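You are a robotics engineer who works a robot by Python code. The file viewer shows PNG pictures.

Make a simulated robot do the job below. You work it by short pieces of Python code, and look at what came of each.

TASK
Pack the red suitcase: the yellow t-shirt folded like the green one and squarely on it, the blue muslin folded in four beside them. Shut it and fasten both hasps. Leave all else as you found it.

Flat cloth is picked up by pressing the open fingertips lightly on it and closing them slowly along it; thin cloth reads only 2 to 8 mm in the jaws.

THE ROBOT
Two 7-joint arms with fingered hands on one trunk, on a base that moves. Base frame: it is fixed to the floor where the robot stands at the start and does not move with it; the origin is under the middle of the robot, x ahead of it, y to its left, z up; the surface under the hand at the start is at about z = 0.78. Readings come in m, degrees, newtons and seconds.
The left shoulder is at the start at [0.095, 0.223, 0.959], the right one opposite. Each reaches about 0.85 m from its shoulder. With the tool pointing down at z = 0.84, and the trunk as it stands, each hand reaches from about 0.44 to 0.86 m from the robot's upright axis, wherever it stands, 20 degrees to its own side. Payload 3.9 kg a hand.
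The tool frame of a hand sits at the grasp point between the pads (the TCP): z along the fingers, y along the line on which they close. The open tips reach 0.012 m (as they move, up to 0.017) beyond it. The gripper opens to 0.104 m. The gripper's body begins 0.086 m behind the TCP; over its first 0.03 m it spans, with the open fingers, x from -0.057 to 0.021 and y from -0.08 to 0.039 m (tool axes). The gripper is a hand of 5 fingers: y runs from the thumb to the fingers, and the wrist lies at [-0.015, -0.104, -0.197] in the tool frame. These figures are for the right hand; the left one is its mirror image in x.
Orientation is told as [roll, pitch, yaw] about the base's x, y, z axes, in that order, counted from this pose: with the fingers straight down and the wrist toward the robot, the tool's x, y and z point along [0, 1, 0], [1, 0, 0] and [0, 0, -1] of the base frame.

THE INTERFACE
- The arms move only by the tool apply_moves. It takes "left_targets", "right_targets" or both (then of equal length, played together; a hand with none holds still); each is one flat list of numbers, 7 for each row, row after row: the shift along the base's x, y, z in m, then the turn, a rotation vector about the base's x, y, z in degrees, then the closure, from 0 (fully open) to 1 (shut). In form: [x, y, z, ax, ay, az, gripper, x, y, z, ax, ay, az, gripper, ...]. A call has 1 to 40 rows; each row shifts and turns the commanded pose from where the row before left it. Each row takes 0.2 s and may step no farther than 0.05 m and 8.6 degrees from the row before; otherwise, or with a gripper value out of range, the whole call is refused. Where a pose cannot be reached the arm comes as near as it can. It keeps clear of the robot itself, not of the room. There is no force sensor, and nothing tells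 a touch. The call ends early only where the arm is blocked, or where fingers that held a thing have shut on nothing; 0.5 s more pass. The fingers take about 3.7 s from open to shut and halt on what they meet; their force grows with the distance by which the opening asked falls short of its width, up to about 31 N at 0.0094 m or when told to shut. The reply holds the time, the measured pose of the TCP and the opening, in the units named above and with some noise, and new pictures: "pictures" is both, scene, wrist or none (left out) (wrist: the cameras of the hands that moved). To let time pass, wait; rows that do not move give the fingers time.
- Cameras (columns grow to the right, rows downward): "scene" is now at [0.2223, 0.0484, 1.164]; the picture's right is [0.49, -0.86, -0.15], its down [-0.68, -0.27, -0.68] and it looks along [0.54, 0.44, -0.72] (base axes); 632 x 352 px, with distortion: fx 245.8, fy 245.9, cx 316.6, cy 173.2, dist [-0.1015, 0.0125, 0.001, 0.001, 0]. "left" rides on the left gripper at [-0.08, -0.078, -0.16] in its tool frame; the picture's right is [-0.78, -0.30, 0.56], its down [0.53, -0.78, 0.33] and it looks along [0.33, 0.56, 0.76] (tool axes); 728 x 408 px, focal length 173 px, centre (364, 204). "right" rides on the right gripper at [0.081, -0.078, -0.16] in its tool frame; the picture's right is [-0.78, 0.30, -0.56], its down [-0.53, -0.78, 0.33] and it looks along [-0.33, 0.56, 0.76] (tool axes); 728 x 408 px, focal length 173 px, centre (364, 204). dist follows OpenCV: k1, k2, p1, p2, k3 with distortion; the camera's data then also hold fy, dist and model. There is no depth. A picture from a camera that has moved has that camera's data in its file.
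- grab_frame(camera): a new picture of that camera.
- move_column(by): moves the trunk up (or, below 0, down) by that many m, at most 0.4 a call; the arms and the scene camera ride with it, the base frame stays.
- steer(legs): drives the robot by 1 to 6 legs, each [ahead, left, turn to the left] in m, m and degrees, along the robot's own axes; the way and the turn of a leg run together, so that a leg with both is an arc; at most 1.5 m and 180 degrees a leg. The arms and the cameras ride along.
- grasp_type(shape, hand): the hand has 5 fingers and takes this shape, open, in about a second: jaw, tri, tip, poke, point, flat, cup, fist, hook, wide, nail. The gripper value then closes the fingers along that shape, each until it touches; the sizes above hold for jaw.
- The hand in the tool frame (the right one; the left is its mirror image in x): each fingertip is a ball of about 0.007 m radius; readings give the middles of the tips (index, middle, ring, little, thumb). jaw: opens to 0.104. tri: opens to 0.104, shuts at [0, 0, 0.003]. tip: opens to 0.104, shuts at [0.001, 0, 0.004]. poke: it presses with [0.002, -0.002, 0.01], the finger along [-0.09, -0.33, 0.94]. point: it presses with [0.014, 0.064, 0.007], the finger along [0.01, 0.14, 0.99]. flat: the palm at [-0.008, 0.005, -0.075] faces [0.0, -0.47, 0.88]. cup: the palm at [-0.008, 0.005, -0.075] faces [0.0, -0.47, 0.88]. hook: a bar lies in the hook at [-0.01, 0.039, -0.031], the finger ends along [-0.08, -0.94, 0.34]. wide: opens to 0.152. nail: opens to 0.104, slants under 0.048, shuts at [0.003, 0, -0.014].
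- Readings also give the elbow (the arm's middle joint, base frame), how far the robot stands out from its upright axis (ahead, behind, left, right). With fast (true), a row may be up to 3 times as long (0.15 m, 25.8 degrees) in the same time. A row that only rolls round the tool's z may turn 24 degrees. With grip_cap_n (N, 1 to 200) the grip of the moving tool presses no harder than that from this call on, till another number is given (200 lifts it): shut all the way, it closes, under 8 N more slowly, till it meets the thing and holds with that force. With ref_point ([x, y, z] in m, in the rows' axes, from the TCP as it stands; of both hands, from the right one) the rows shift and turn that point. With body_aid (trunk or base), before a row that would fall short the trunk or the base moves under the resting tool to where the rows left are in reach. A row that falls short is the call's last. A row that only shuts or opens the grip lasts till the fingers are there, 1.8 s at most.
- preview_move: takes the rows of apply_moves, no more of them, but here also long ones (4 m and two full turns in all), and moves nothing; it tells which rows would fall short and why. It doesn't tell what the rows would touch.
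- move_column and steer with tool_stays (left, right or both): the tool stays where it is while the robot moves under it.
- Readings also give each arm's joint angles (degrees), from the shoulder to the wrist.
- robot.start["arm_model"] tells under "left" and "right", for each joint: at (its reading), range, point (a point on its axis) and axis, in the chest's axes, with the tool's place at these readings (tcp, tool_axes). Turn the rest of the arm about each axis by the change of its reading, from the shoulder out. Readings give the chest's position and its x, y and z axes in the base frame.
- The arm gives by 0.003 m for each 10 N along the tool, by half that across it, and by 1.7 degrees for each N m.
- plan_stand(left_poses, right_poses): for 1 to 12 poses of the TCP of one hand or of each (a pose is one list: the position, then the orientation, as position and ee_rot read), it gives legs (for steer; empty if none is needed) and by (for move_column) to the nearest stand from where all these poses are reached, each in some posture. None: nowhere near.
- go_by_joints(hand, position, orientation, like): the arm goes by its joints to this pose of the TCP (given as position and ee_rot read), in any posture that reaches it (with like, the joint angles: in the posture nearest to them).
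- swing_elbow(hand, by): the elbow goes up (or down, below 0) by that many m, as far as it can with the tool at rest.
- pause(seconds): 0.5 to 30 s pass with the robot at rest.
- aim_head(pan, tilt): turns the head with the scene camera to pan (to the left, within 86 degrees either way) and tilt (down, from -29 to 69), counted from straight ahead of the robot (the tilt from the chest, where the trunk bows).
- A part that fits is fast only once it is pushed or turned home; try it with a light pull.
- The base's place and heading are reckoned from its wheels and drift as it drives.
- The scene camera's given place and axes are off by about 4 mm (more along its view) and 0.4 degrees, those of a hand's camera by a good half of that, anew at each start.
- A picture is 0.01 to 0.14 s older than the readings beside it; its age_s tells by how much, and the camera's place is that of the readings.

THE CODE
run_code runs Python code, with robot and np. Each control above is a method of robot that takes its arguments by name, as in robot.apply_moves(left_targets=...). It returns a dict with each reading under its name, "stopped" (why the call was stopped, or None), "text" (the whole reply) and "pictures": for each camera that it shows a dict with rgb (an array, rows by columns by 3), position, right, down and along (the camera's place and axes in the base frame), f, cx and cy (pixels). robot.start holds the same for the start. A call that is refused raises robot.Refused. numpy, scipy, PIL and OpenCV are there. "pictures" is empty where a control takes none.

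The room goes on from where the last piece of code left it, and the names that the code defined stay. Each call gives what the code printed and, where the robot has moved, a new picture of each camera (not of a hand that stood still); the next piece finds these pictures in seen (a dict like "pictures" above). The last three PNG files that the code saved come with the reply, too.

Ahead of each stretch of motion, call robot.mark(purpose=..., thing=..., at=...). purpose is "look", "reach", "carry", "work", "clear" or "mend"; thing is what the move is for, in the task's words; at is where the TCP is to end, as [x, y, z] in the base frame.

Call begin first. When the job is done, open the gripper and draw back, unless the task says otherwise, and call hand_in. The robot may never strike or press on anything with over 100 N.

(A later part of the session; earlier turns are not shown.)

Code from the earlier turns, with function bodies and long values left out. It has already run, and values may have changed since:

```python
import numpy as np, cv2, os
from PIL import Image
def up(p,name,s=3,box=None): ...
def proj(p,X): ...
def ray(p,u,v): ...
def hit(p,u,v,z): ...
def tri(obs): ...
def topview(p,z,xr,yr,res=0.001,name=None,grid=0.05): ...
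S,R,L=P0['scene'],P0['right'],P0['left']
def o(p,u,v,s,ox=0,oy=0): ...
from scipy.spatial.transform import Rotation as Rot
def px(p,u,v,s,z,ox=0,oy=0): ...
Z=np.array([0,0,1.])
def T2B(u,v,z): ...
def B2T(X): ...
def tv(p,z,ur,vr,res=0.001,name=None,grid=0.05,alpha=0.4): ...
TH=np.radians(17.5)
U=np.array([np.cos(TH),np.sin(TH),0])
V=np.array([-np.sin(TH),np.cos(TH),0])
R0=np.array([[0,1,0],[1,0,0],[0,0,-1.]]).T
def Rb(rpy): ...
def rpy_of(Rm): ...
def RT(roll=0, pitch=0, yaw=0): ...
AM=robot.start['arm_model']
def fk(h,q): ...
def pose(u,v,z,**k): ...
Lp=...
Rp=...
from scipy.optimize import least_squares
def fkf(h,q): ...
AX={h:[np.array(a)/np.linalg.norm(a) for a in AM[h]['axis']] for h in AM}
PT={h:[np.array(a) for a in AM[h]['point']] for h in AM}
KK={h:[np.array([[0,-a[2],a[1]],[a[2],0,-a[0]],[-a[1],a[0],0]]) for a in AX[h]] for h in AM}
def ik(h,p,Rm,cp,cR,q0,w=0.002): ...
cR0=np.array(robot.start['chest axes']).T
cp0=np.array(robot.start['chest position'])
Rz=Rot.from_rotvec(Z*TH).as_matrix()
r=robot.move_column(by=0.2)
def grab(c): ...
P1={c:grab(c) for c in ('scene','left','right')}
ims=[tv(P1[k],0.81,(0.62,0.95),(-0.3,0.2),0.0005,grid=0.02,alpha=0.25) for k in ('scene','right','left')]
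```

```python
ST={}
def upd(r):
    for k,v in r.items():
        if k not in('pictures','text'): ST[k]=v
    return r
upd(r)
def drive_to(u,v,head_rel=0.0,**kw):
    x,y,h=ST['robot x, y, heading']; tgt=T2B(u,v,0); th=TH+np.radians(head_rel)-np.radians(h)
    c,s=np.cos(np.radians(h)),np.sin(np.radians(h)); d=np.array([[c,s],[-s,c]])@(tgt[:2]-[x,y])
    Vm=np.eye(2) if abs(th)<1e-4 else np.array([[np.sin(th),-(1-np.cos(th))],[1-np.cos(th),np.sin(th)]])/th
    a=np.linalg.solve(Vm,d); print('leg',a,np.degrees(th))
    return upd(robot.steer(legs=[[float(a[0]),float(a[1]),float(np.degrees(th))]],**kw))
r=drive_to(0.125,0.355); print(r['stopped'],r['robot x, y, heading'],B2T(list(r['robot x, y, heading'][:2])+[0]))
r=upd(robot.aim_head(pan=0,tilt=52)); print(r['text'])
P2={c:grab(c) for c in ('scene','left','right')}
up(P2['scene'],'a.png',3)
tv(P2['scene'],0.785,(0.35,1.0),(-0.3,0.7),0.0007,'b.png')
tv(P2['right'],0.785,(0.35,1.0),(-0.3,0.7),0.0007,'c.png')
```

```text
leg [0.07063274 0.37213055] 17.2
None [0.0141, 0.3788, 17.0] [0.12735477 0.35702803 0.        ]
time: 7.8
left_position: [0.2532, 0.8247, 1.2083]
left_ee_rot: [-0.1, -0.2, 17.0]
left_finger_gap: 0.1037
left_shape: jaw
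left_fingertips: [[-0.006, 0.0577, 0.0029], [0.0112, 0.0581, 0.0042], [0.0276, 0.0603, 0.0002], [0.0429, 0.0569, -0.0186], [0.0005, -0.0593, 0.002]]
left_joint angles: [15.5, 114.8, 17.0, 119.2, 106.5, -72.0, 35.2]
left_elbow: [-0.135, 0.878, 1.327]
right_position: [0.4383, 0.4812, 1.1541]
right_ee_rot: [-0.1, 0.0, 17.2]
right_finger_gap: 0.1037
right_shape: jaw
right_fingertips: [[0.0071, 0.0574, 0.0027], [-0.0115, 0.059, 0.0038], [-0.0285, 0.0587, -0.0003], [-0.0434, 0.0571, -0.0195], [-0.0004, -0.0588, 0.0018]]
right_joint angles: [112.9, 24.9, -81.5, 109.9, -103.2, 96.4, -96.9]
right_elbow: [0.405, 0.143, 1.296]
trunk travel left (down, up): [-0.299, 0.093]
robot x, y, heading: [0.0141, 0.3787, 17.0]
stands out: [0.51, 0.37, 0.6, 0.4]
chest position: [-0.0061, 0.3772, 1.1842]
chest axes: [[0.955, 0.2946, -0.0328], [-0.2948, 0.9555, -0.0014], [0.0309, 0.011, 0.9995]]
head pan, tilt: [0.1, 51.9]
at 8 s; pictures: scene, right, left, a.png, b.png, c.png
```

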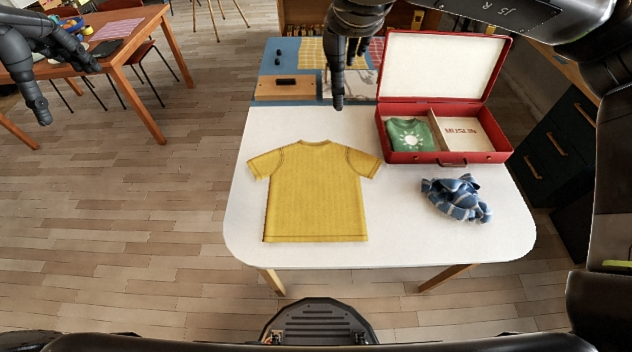

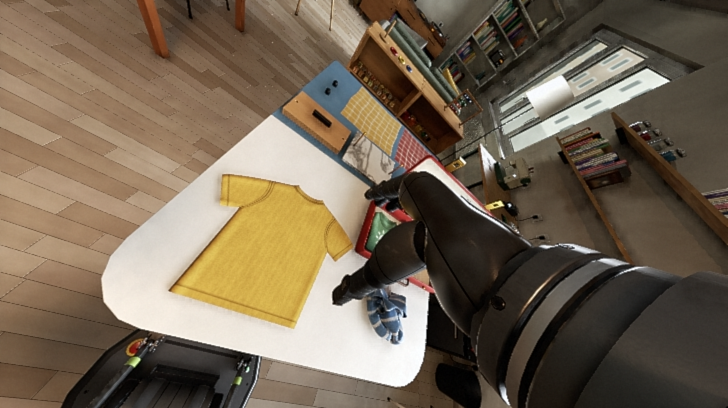

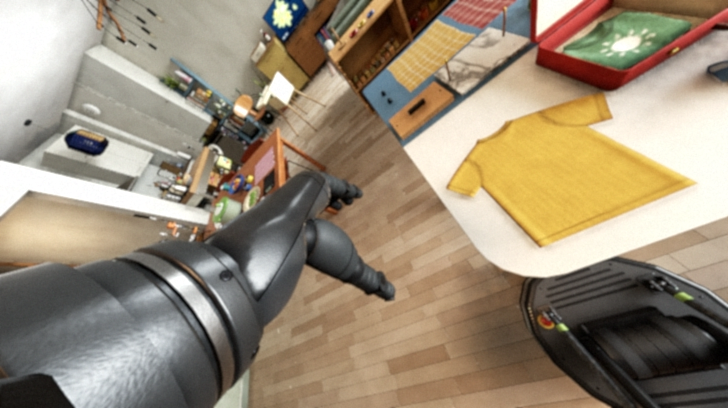

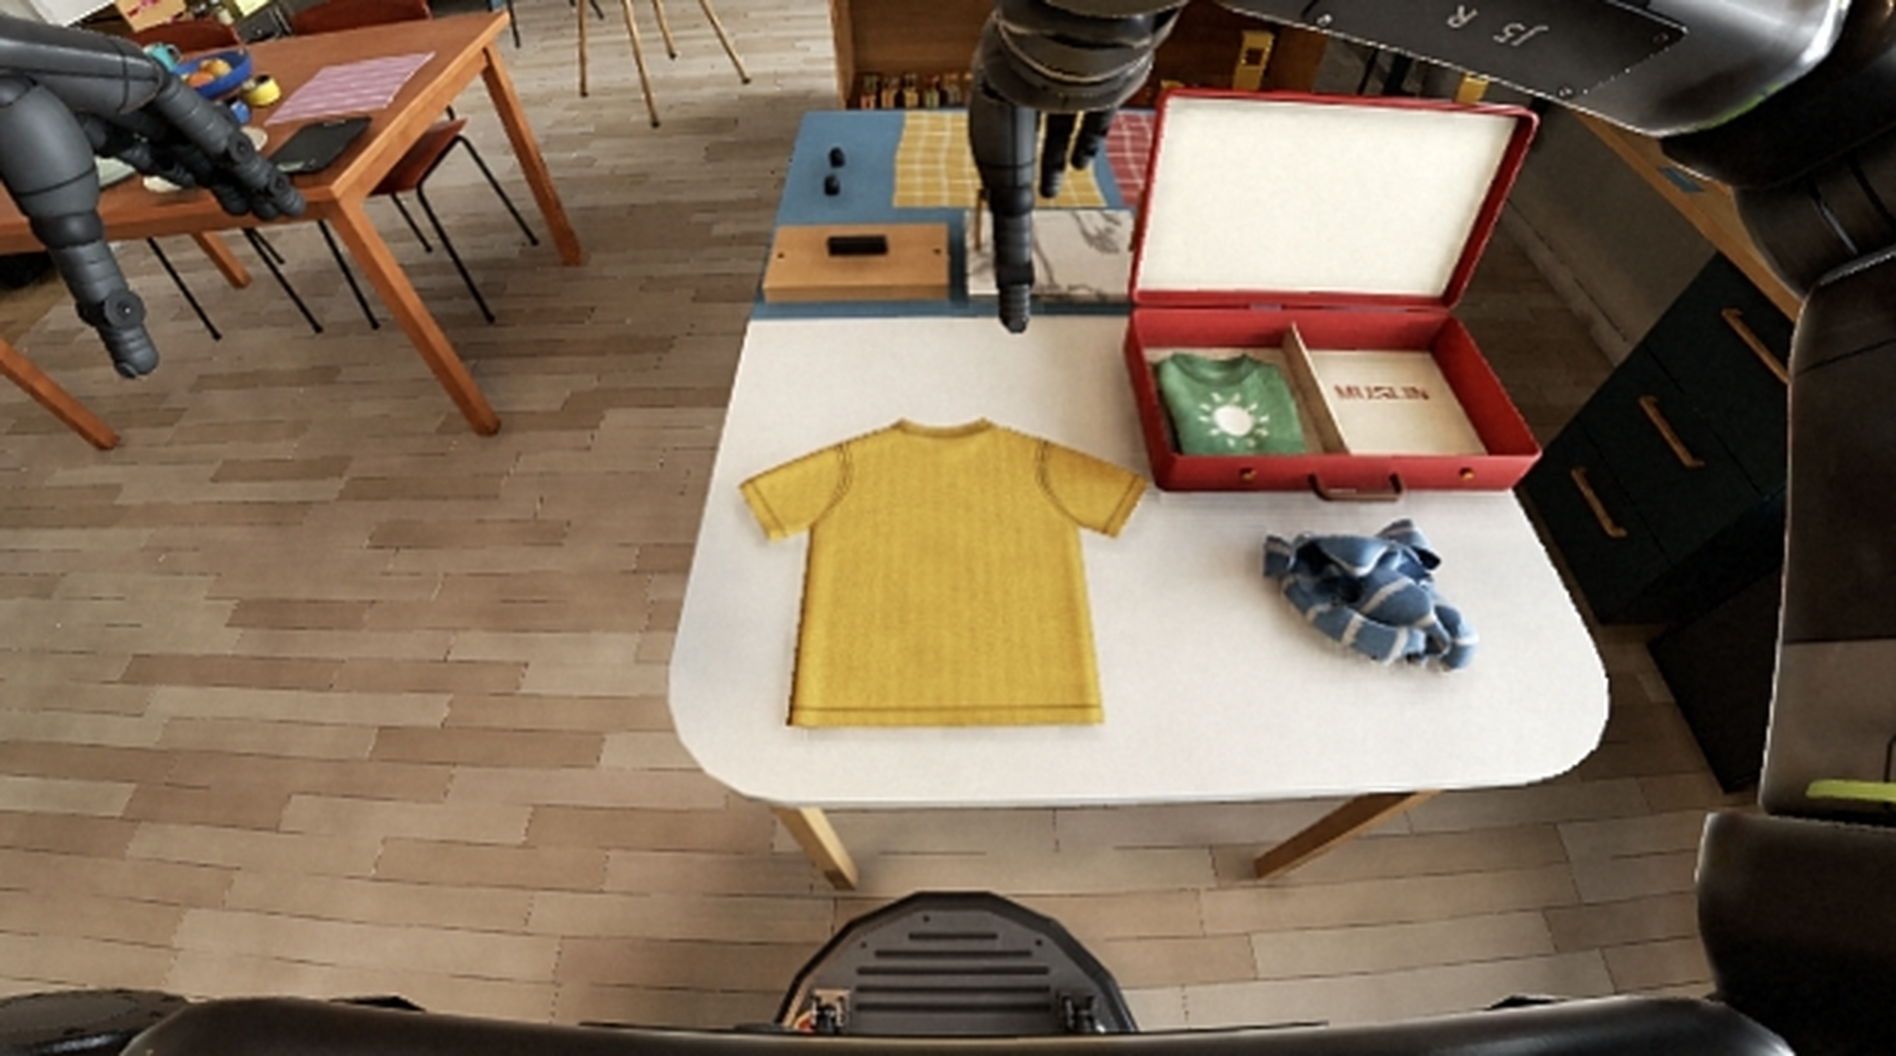

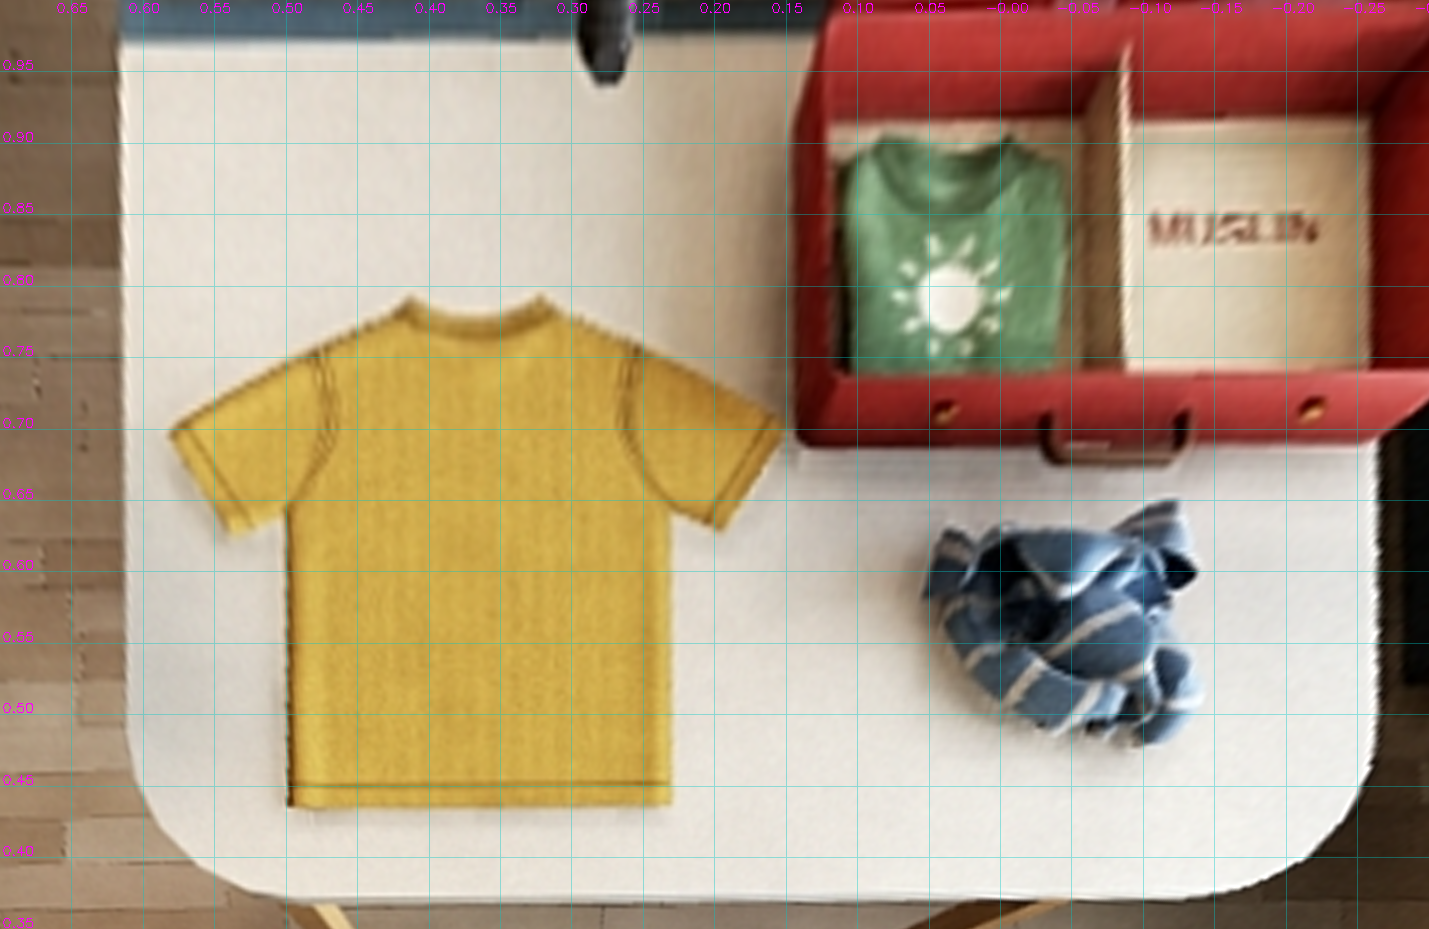

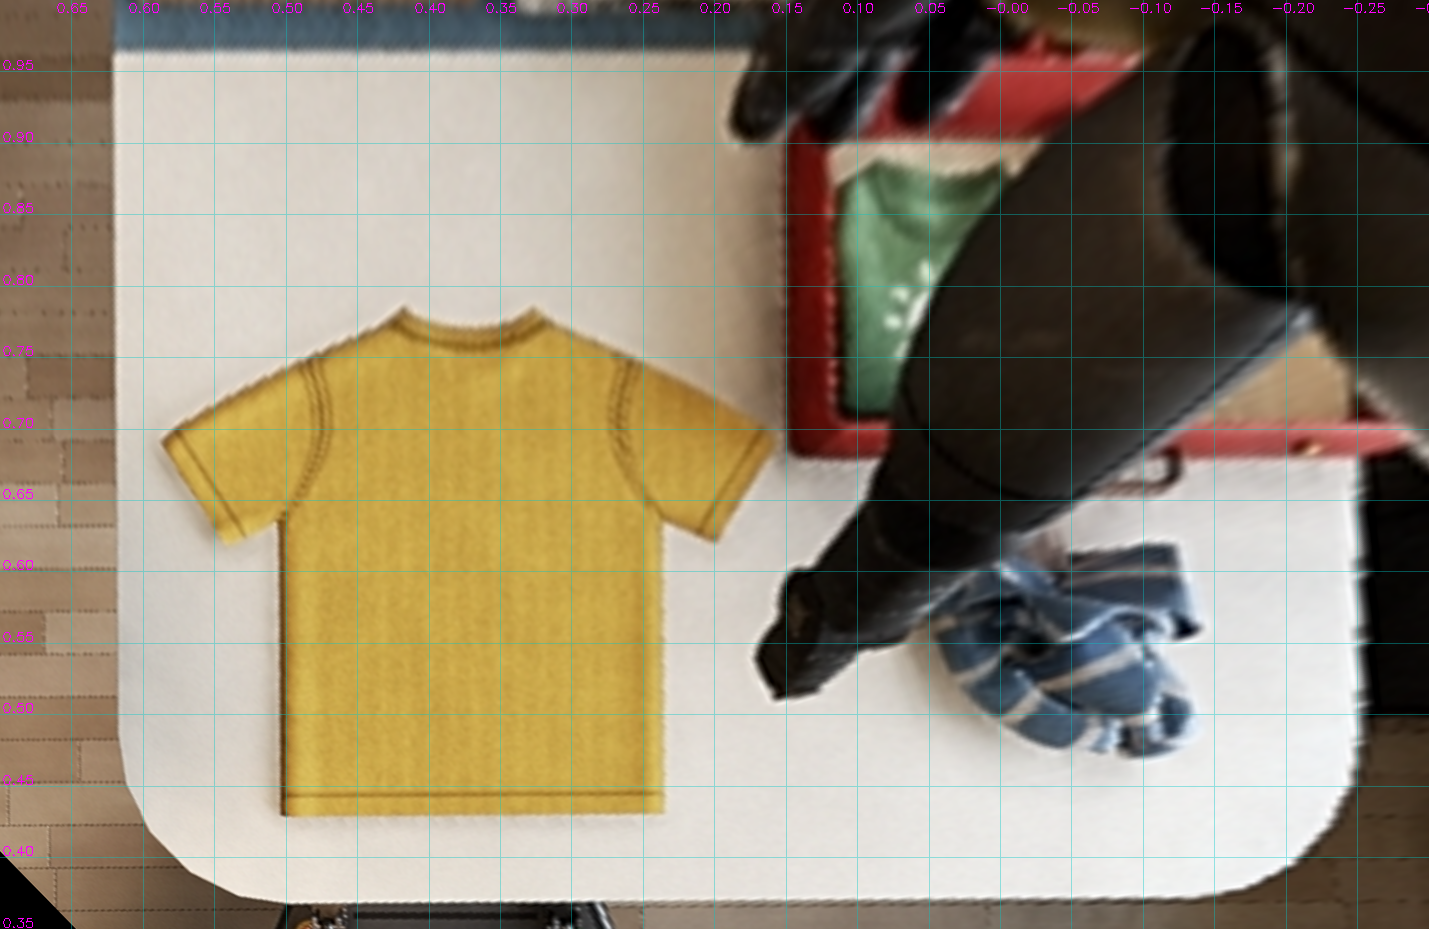

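```python
from scipy.spatial.transform import Slerp
from scipy.interpolate import PchipInterpolator
CMD={}
def sync(hs=('left','right')):
    for h in hs:
        g=CMD[h][2] if h in CMD else 0.0
        CMD[h]=[np.array(ST[h+'_position']),Rb(ST[h+'_ee_rot']),g]
sync()
def W(u,v,z,g=None,R=None,**k):
    return (T2B(u,v,z), R if R is not None else (RT(**k) if k else None), g)
def build(h,wps,ns,smooth=True):
    p,Rm,g=CMD[h]; Ps=[p];Rs=[Rm];Gs=[g]
    for w in wps:
        Ps.append(Ps[-1] if w[0] is None else w[0]); Rs.append(Rs[-1] if w[1] is None else w[1]); Gs.append(Gs[-1] if w[2] is None else w[2])
    t=np.r_[0,np.cumsum(ns)]; tt=np.arange(0,t[-1]+1)
    Pt=np.array([B2T(x) for x in Ps])
    if smooth and len(t)>2: Pi=PchipInterpolator(t,Pt)(tt)
    else: Pi=np.stack([np.interp(tt,t,Pt[:,i]) for i in range(3)],1)
    Pi=np.array([T2B(*x) for x in Pi])
    Ri=Slerp(t,Rot.from_matrix(np.array(Rs)))(tt); Gi=np.interp(tt,t,Gs)
    rows=[np.r_[Pi[i]-Pi[i-1],(Ri[i]*Ri[i-1].inv()).as_rotvec(degrees=True),np.clip(Gi[i],0,1)] for i in range(1,len(tt))]
    return np.array(rows),Pi,Ri,Gi
def show(r=None):
    for h in ('left','right'):
        Rm=Rb(ST[h+'_ee_rot']); p=np.array(ST[h+'_position']); tips=np.array(ST[h+'_fingertips'])
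        er=np.degrees(np.linalg.norm(Rot.from_matrix(Rm@CMD[h][1].T).as_rotvec()))
        print(h[0],'pos',B2T(p).round(4),'err',(B2T(p-CMD[h][0])*1000).round(1),'rot err %.1f'%er,'gap',ST[h+'_finger_gap'],'g %.2f'%CMD[h][2],'elbow',B2T(ST[h+'_elbow']).round(2),'q',np.round(ST[h+'_joint angles']).astype(int).tolist())
        print('   tips',[B2T(p+Rm@t).round(4).tolist() for t in tips[[0,1,2,4]]])
TIPLOG=[]
def go(L=None,R=None,ns=None,pre=False,smooth=True,quiet=False,**kw):
    args={};info={}
    for h,w in (('left',L),('right',R)):
        if w is not None:
            rows,Pi,Ri,Gi=build(h,w,ns,smooth); args[h+'_targets']=[float(x) for x in rows.ravel()]; info[h]=(Pi,Ri,Gi)
            mx=np.linalg.norm(rows[:,:3],axis=1).max(); mr=np.linalg.norm(rows[:,3:6],axis=1).max()
            if pre or mx>0.05 or mr>8.6: print(h,'rows',len(rows),'max step %.3f m %.1f deg'%(mx,mr))
    if pre:
        r=robot.preview_move(**args); print(r['text']); return r
    r=upd(robot.apply_moves(**args,**kw))
    for h in info:
        Pi,Ri,Gi=info[h]; CMD[h]=[Pi[-1],Ri[-1].as_matrix(),float(Gi[-1])]
        TIPLOG.append((h,ST[h+'_shape'],CMD[h][2],ST[h+'_finger_gap'],np.array(ST[h+'_fingertips'])))
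    if r['stopped']:
        print('STOPPED:',r['stopped']); print(r['text'][:600])
    if not quiet: print('t',r['time']); show()
    return r
Lw=[W(0.46,0.33,0.96,0.45,yaw=-70),W(0.455,0.258,0.84,0.68,yaw=-88)]
Rw=[W(0.64,0.22,0.96,0.45,yaw=55),W(0.668,0.207,0.84,0.64,yaw=68)]
go(Lw,Rw,[12,6],pre=True)
```

```text
left rows 18 max step 0.049 m 5.8 deg
right rows 18 max step 0.022 m 4.6 deg
left hand would fall short: row 11, 12, 13, 14, 15, 16, 17, 18 (row 11: joint 1, 2 at its end (1 is at the shoulder); short by 0.015 m and 3.0 degrees; another posture of the arm reaches the last pose; with body_aid the robot looks for a place from which the rows are in reach)
right hand would fall short: row 11, 12, 13, 14, 15, 16, 17, 18 (row 11: joint 7 at its end (1 is at the shoulder); short by 0.01 m and 2.0 degrees; another posture of the arm reaches the last pose; with body_aid the robot looks for a place from which the rows are in reach)
left fingertips at the last pose, as now bent (base frame): [[0.37, 0.325, 0.838], [0.387, 0.33, 0.837], [0.403, 0.335, 0.841], [0.416, 0.342, 0.86], [0.337, 0.437, 0.839]]
right fingertips at the last pose, as now bent (base frame): [[0.573, 0.455, 0.838], [0.59, 0.455, 0.837], [0.607, 0.454, 0.841], [0.622, 0.451, 0.86], [0.57, 0.338, 0.839]]
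at 8 s; pictures: scene
```

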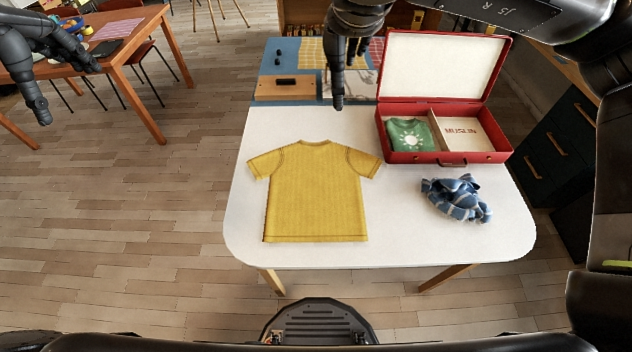

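```python
def chest(): return np.array(ST['chest position']),np.array(ST['chest axes']).T
cp,cR=chest()
print(fkf('left',np.array([55,11,-70,110,41,-73,1.]))[0],fkf('right',np.array([55,11,-70,110,41,-73,1.]))[0])
for h,w in (('left',W(0.455,0.27,0.92,yaw=-88)),('right',W(0.66,0.21,0.92,yaw=68)),('left',W(0.455,0.258,0.795,yaw=-88)),('right',W(0.668,0.207,0.795,yaw=68))):
    for q0 in ([55,11,-70,110,41,-73,1],[70,30,-70,110,70,-73,1],[90,45,-80,110,80,-73,1]):
        q,e,er,el=ik(h,w[0],w[1],cp,cR,np.array(q0,float))
        print(h,q.round(0),round(e,3),round(er,1),B2T(el).round(2))
```

```text
[ 0.40290488 -0.12113066 -0.26978024] [ 0.40271468  0.11932386 -0.26913224]
left [ 55.  15. -63. 112.  64. -78.  -5.] 0.0 0.0 [0.41 0.65 1.  ]
left [ 65.  19. -74. 112.  69. -68.  -1.] 0.0 0.0 [0.43 0.67 1.05]
left [ 75.  20. -85. 112.  74. -58.   3.] 0.0 0.0 [0.45 0.68 1.09]
right [ 56.  33. -42.  84.  77. -78. -35.] 0.0 0.0 [ 0.38 -0.03  1.03]
right [ 65.  39. -59.  84.  87. -68. -33.] 0.0 0.0 [ 0.38 -0.06  1.07]
right [ 74.  42. -74.  84.  96. -60. -33.] 0.0 0.0 [ 0.39 -0.07  1.11]
left [ 46.  15. -72. 101.  55. -63. -14.] 0.0 0.0 [0.37 0.65 0.96]
left [ 54.  17. -82. 101.  59. -56.  -9.] 0.0 0.0 [0.4  0.66 0.99]
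left [ 62.  18. -92. 101.  62. -48.  -3.] 0.0 0.0 [0.42 0.66 1.03]
right [ 46.  28. -43.  72.  73. -68. -48.] 0.0 0.0 [ 0.36 -0.01  0.98]
right [ 55.  34. -61.  72.  85. -58. -46.] 0.0 0.0 [ 0.37 -0.03  1.02]
right [ 62.  36. -74.  72.  94. -51. -46.] 0.0 0.0 [ 0.38 -0.04  1.05]
at 8 s; pictures: none, as the robot has not moved
```

```python
def gj(h,w,like):
    r=upd(robot.go_by_joints(hand=h,position=[float(x) for x in w[0]],orientation=[float(x) for x in rpy_of(w[1])],like=[float(x) for x in like]))
    CMD[h]=[w[0],w[1],CMD[h][2]]; print('stopped',r['stopped'],'t',r['time']); return r
robot.mark(purpose="reach",thing="yellow t-shirt, right sleeve",at=list(T2B(0.668,0.207,0.795)))
gj('right',W(0.66,0.215,0.93,yaw=68),[65,39,-59,84,87,-68,-33])
robot.mark(purpose="reach",thing="yellow t-shirt, right hem corner",at=list(T2B(0.455,0.258,0.795)))
gj('left',W(0.455,0.275,0.93,yaw=-88),[65,19,-74,112,69,-68,-1])
show()
P3={c:grab(c) for c in ('scene','left','right')}
for k,n in (('scene','a.png'),('right','b.png'),('left','c.png')): tv(P3[k],0.785,(0.35,0.85),(0.05,0.65),0.0006,n)
```

```text
stopped None t 13.7
stopped None t 18.0
l pos [0.4551 0.275  0.9299] err [ 0.1 -0.  -0.1] rot err 0.1 gap 0.1037 g 0.00 elbow [0.43 0.67 1.05] q [65, 19, -72, 114, 70, -70, 0]
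   tips [[0.4513, 0.2171, 0.9271], [0.4685, 0.2173, 0.9258], [0.4849, 0.2157, 0.9298], [0.4535, 0.3342, 0.9278]]
r pos [0.6607 0.2139 0.9299] err [ 0.7 -1.1 -0.1] rot err 0.2 gap 0.1037 g 0.00 elbow [ 0.39 -0.06  1.08] q [67, 39, -61, 85, 88, -68, -32]
   tips [[0.6755, 0.2698, 0.927], [0.6934, 0.2644, 0.9259], [0.709, 0.2578, 0.9299], [0.6391, 0.1592, 0.9283]]
at 18 s; pictures: scene, right, left, a.png, b.png, c.png
```

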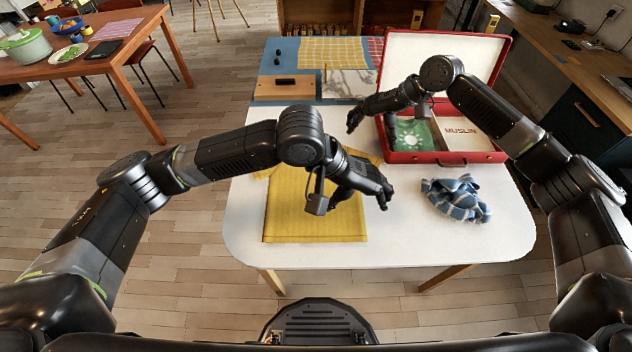

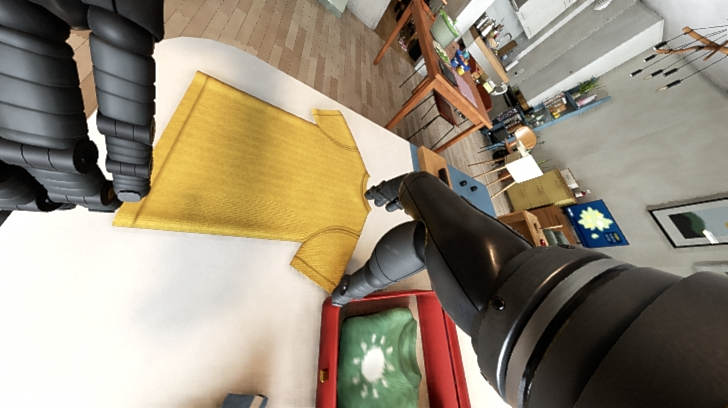

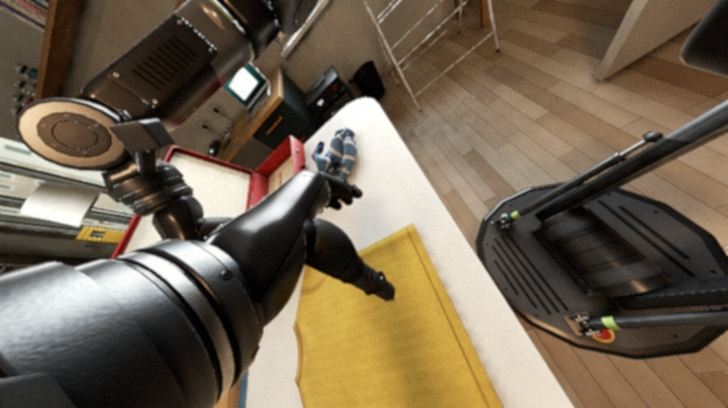

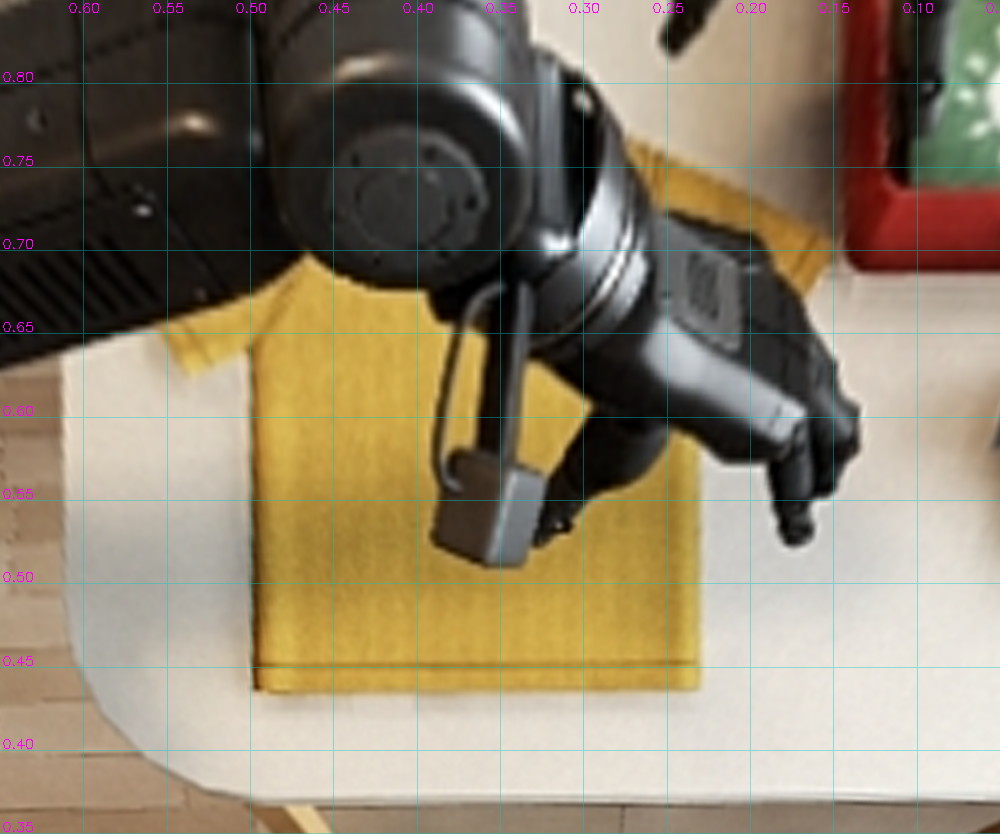

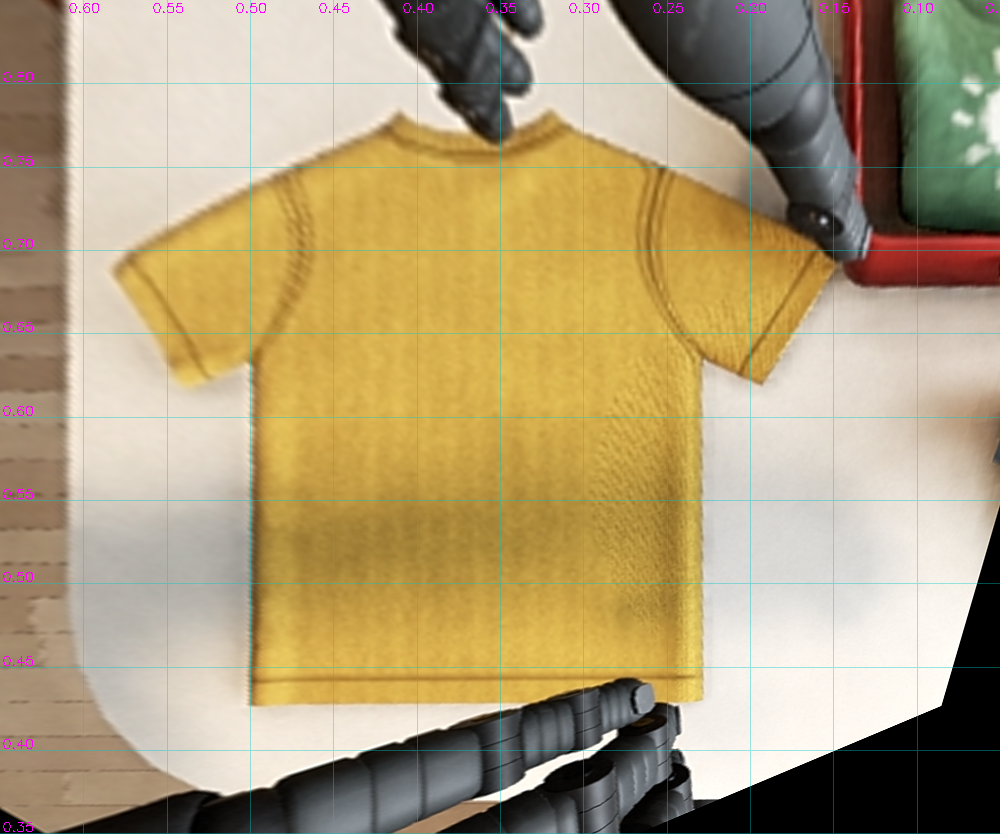

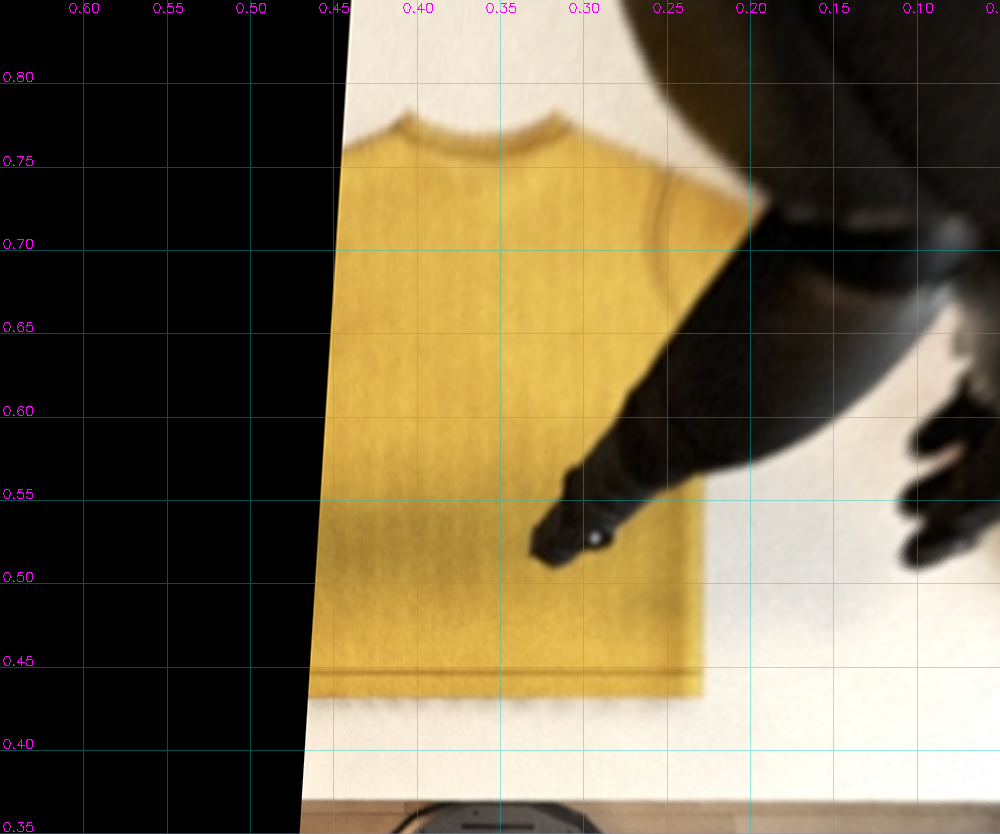

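```python
def tv2px(p,z,ur,vr,res,c,r): return proj(p,T2B(ur[1]-r*res,vr[1]-c*res,z))
A=(0.785,(0.35,1.0),(-0.3,0.7),0.0007); B=(0.785,(0.35,0.85),(0.05,0.65),0.0006)
obs=[]
def add(cam,p,fr,d):
    for k,(c,r) in d.items(): obs.append((cam,p,k,tv2px(p,*fr,c,r)))
add('scene',P2['scene'],A,dict(hL=(287,807),hR=(672,805),aR=(670,509),lR=(722,532),tR=(783,428),cR=(541,296),cL=(411,297),tL=(168,434),lL=(231,536),aL=(286,507)))
add('right',P2['right'],A,dict(hL=(281,816),hR=(664,813),aR=(662,519),lR=(717,543),tR=(776,434),cR=(533,307),cL=(404,307),tL=(162,441),lL=(226,545),aL=(279,518)))
add('right',P3['right'],B,dict(hL=(251,705),hR=(702,700),aR=(702,359),lR=(762,385),cR=(552,110),cL=(400,111),tL=(111,271),lL=(180,388),aL=(252,360)))
add('left',P3['left'],B,dict(hR=(705,697),cR=(557,108),cL=(409,109)))
for k,uv in dict(hL=(541,246.5),hR=(696.5,182.5),tL=(446.5,187),lR=(612,118),tR=(603,92.5)).items(): obs.append(('left',P2['left'],k,np.array(uv)))
def corr(p,x):
    Rc=np.array([p['right'],p['down'],p['along']]).T; R2=Rc@Rot.from_rotvec(np.radians(x[3:])).as_matrix()
    q=dict(p); q['position']=np.array(p['position'])+Rc@x[:3]*0.001; q['right'],q['down'],q['along']=R2.T; return q
names=sorted({o_[2] for o_ in obs}); cams=['scene','left','right']
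X0={k:hit(p,*uv,0.785)[:2] for c,p,k,uv in obs}
def res(x):
    out=[]
    for c,p,k,uv in obs:
        i=cams.index(c); j=names.index(k)
        out+=list((proj(corr(p,x[6*i:6*i+6]),np.r_[x[19+2*j:21+2*j],x[18]])-uv)/0.7)
    for i,(a,b) in enumerate(((3,0.3),(1.7,0.18),(1.7,0.18))): out+=list(x[6*i:6*i+3]/a)+list(x[6*i+3:6*i+6]/b)
    return np.array(out)
x0=np.r_[np.zeros(18),0.785,np.concatenate([X0[k] for k in names])]
s=least_squares(res,x0,loss='soft_l1'); print(np.round(s.x[:18].reshape(3,6),2),s.x[18],np.sqrt(np.mean(res(s.x)**2)), np.sqrt(np.linalg.inv(s.jac.T@s.jac)[18,18]))
CAL={c:s.x[6*i:6*i+6] for i,c in enumerate(cams)}
for j,k in enumerate(names): print(k,B2T(np.r_[s.x[19+2*j:21+2*j],0]).round(4)[:2])
def grab(c): return corr(robot.grab_frame(camera=c)['pictures'][c],CAL[c])
def graball(): return {c:grab(c) for c in cams}
up(P3['right'],'a.png',4,(100,150,460,408))
```

```text
[[ 0.03  1.37  0.23 -0.19  0.05  0.09]
 [-1.14  1.69 -1.29 -0.37  0.05 -0.21]
 [ 0.88 -0.28  3.29 -0.12  0.31 -0.04]] 0.7838637458563036 0.661534369154937 0.0020847823849655797
aL [0.6396 0.4993]
aR [0.6389 0.2302]
cL [0.7879 0.4109]
cR [0.7885 0.3208]
hL [0.4322 0.4984]
hR [0.4344 0.2306]
lL [0.6215 0.5376]
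lR [0.6229 0.1938]
tL [0.6931 0.5811]
tR [0.6949 0.1505]
at 18 s; pictures: a.png
```

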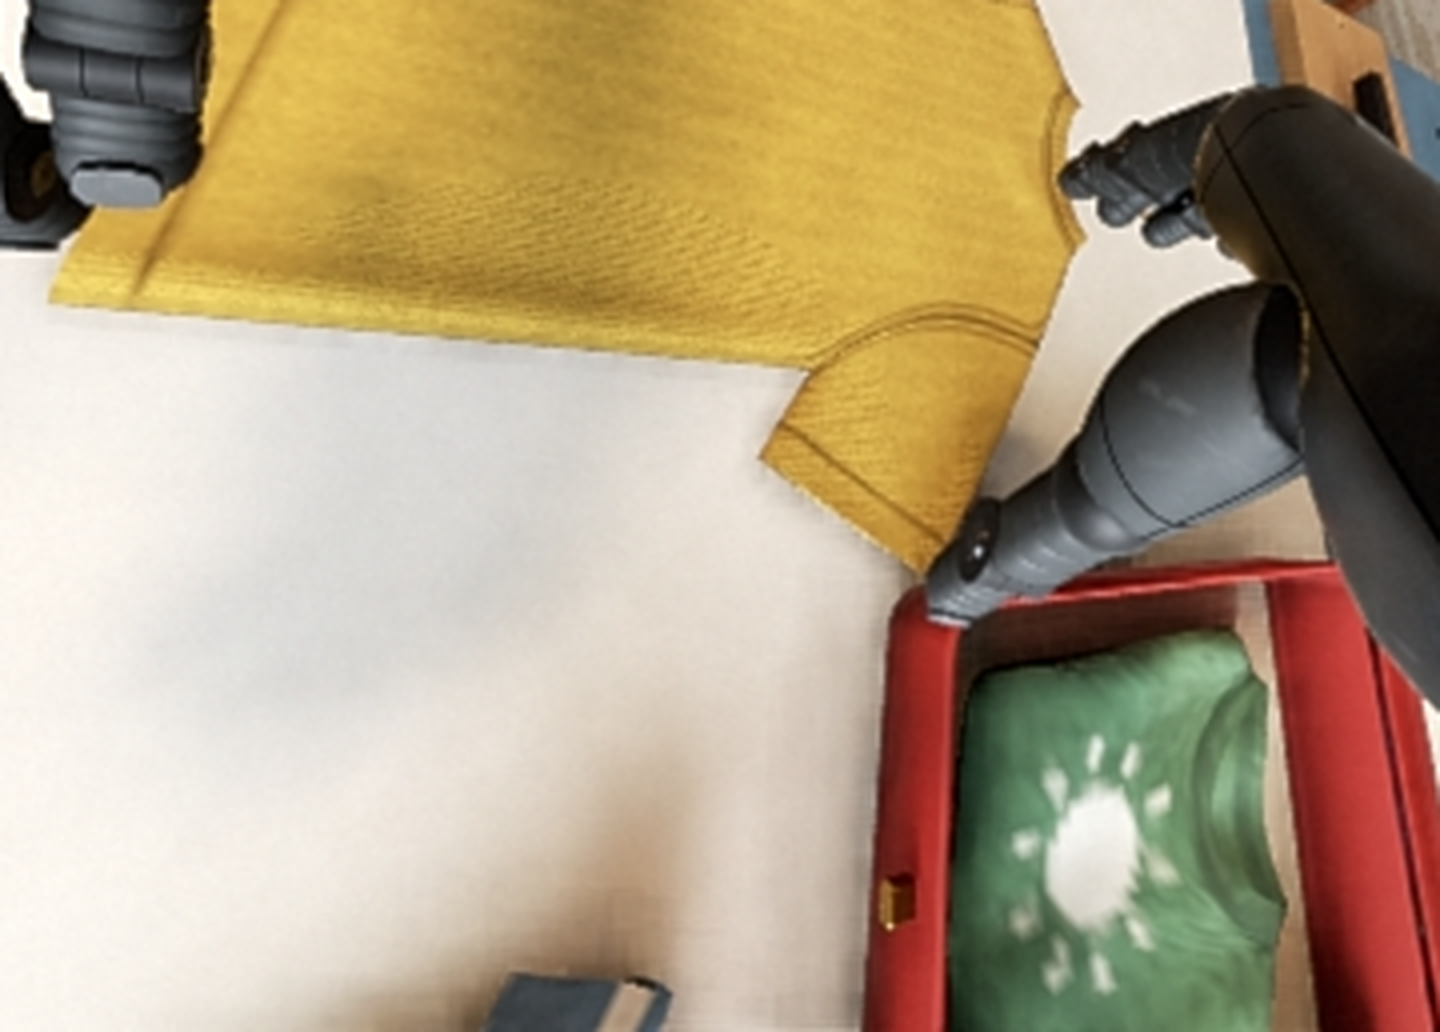

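```python
robot.mark(purpose="reach",thing="yellow t-shirt, right sleeve and hem corner",at=list(T2B(0.673,0.203,0.797)))
r=go([W(0.456,0.257,0.812,0.72,yaw=-88)],[W(0.673,0.203,0.812,0.64,yaw=68)],[13])
print(ST['left_fingertips'],ST['right_fingertips'])
```

```text
t 21.9
l pos [0.4559 0.2569 0.8115] err [-0.1 -0.1 -0.5] rot err 0.1 gap 0.0306 g 0.72 elbow [0.4  0.66 0.99] q [54, 17, -80, 103, 59, -59, -8]
   tips [[0.4506, 0.2338, 0.8077], [0.468, 0.2348, 0.8078], [0.483, 0.2349, 0.8116], [0.4552, 0.2795, 0.8091]]
r pos [0.6728 0.2027 0.8117] err [-0.2 -0.3 -0.3] rot err 0.2 gap 0.0365 g 0.64 elbow [ 0.38 -0.04  1.03] q [57, 35, -61, 73, 86, -60, -45]
   tips [[0.6765, 0.2295, 0.8076], [0.6931, 0.2218, 0.8085], [0.7081, 0.2171, 0.8116], [0.6635, 0.1786, 0.809]]
[[-0.0061, 0.0229, 0.0038], [0.0113, 0.0225, 0.0037], [0.0263, 0.023, -0.0001], [0.0432, 0.0237, -0.0113], [0.0002, -0.0226, 0.0024]] [[0.0066, 0.0263, 0.004], [-0.0117, 0.0253, 0.0031], [-0.0274, 0.0266, 0.0], [-0.0422, 0.0281, -0.0124], [-0.0004, -0.0258, 0.0028]]
at 22 s; pictures: scene, right, left
```

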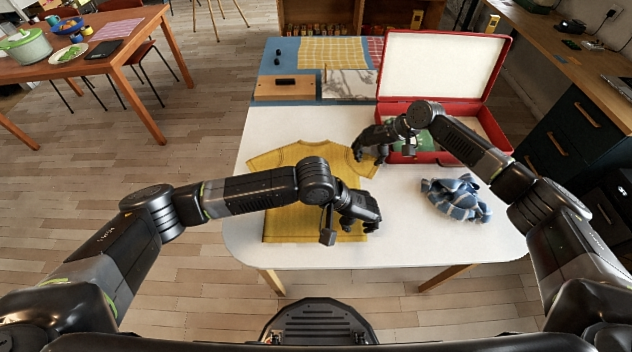

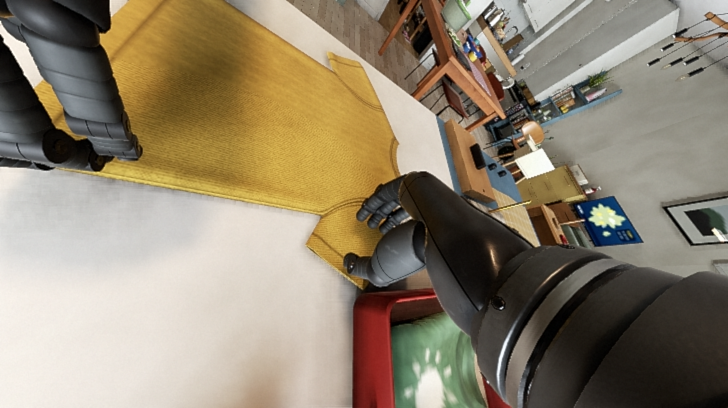

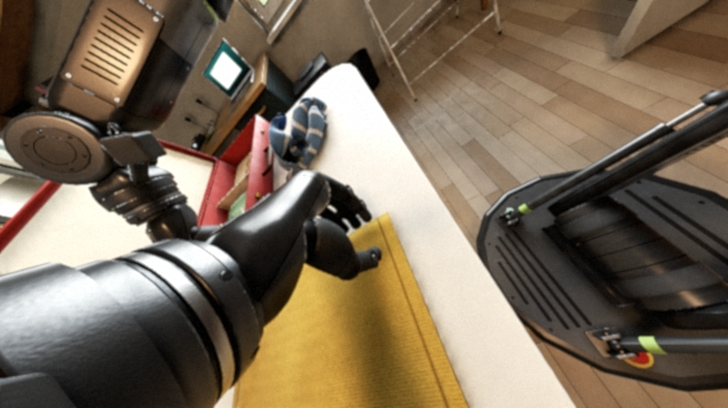

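```python
r=go([W(0.456,0.258,0.798),W(0.456,0.258,0.793)],[W(0.673,0.204,0.798),W(0.673,0.204,0.793)],[2,2])
for z in (0.791,0.789):
    eL=(np.array(ST['left_position'])-CMD['left'][0])[2]; eR=(np.array(ST['right_position'])-CMD['right'][0])[2]
    if min(eL,eR)>0.0008: break
    r=go([W(0.456,0.258,z)] if eL<=0.0008 else None,[W(0.673,0.204,z)] if eR<=0.0008 else None,[1])
print(ST['left_fingertips'],ST['right_fingertips'])
Q=graball()
up(Q['right'],'a.png',4,(0,80,460,320))
```

```text
t 23.1
l pos [0.4562 0.2582 0.7937] err [0.2 0.2 0.7] rot err 0.1 gap 0.0312 g 0.72 elbow [0.4  0.66 0.99] q [53, 17, -81, 101, 58, -57, -9]
   tips [[0.451, 0.235, 0.7899], [0.4681, 0.2364, 0.7906], [0.4834, 0.2361, 0.7938], [0.4556, 0.2807, 0.7913]]
r pos [0.6728 0.2039 0.7937] err [-0.2 -0.1  0.7] rot err 0.2 gap 0.0365 g 0.64 elbow [ 0.38 -0.03  1.02] q [56, 34, -61, 71, 86, -58, -46]
   tips [[0.6764, 0.2308, 0.7896], [0.693, 0.223, 0.7905], [0.7081, 0.2184, 0.7936], [0.6635, 0.1798, 0.791]]
t 24.0
l pos [0.4559 0.2577 0.793 ] err [-0.1 -0.3  2. ] rot err 0.2 gap 0.0244 g 0.72 elbow [0.4  0.66 0.98] q [53, 17, -81, 101, 58, -56, -9]
   tips [[0.4503, 0.24, 0.7898], [0.4679, 0.2386, 0.7893], [0.4838, 0.2429, 0.7933], [0.4545, 0.2736, 0.7909]]
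r pos [0.6728 0.2043 0.7933] err [-0.2  0.3  2.3] rot err 0.1 gap 0.0386 g 0.64 elbow [ 0.38 -0.03  1.03] q [56, 34, -62, 70, 87, -57, -47]
   tips [[0.6773, 0.2298, 0.7893], [0.6917, 0.2239, 0.7896], [0.7081, 0.2188, 0.7933], [0.6624, 0.1791, 0.7902]]
[[-0.0063, 0.0175, 0.0033], [0.0113, 0.0196, 0.0038], [0.0273, 0.0158, -0.0002], [0.0431, 0.0167, -0.0121], [-0.0008, -0.0159, 0.002]] [[0.0053, 0.0253, 0.004], [-0.0102, 0.0252, 0.0037], [-0.0274, 0.0266, 0.0], [-0.0422, 0.0281, -0.0124], [0.0002, -0.0273, 0.0031]]
at 24 s; pictures: scene, right, left, a.png
```

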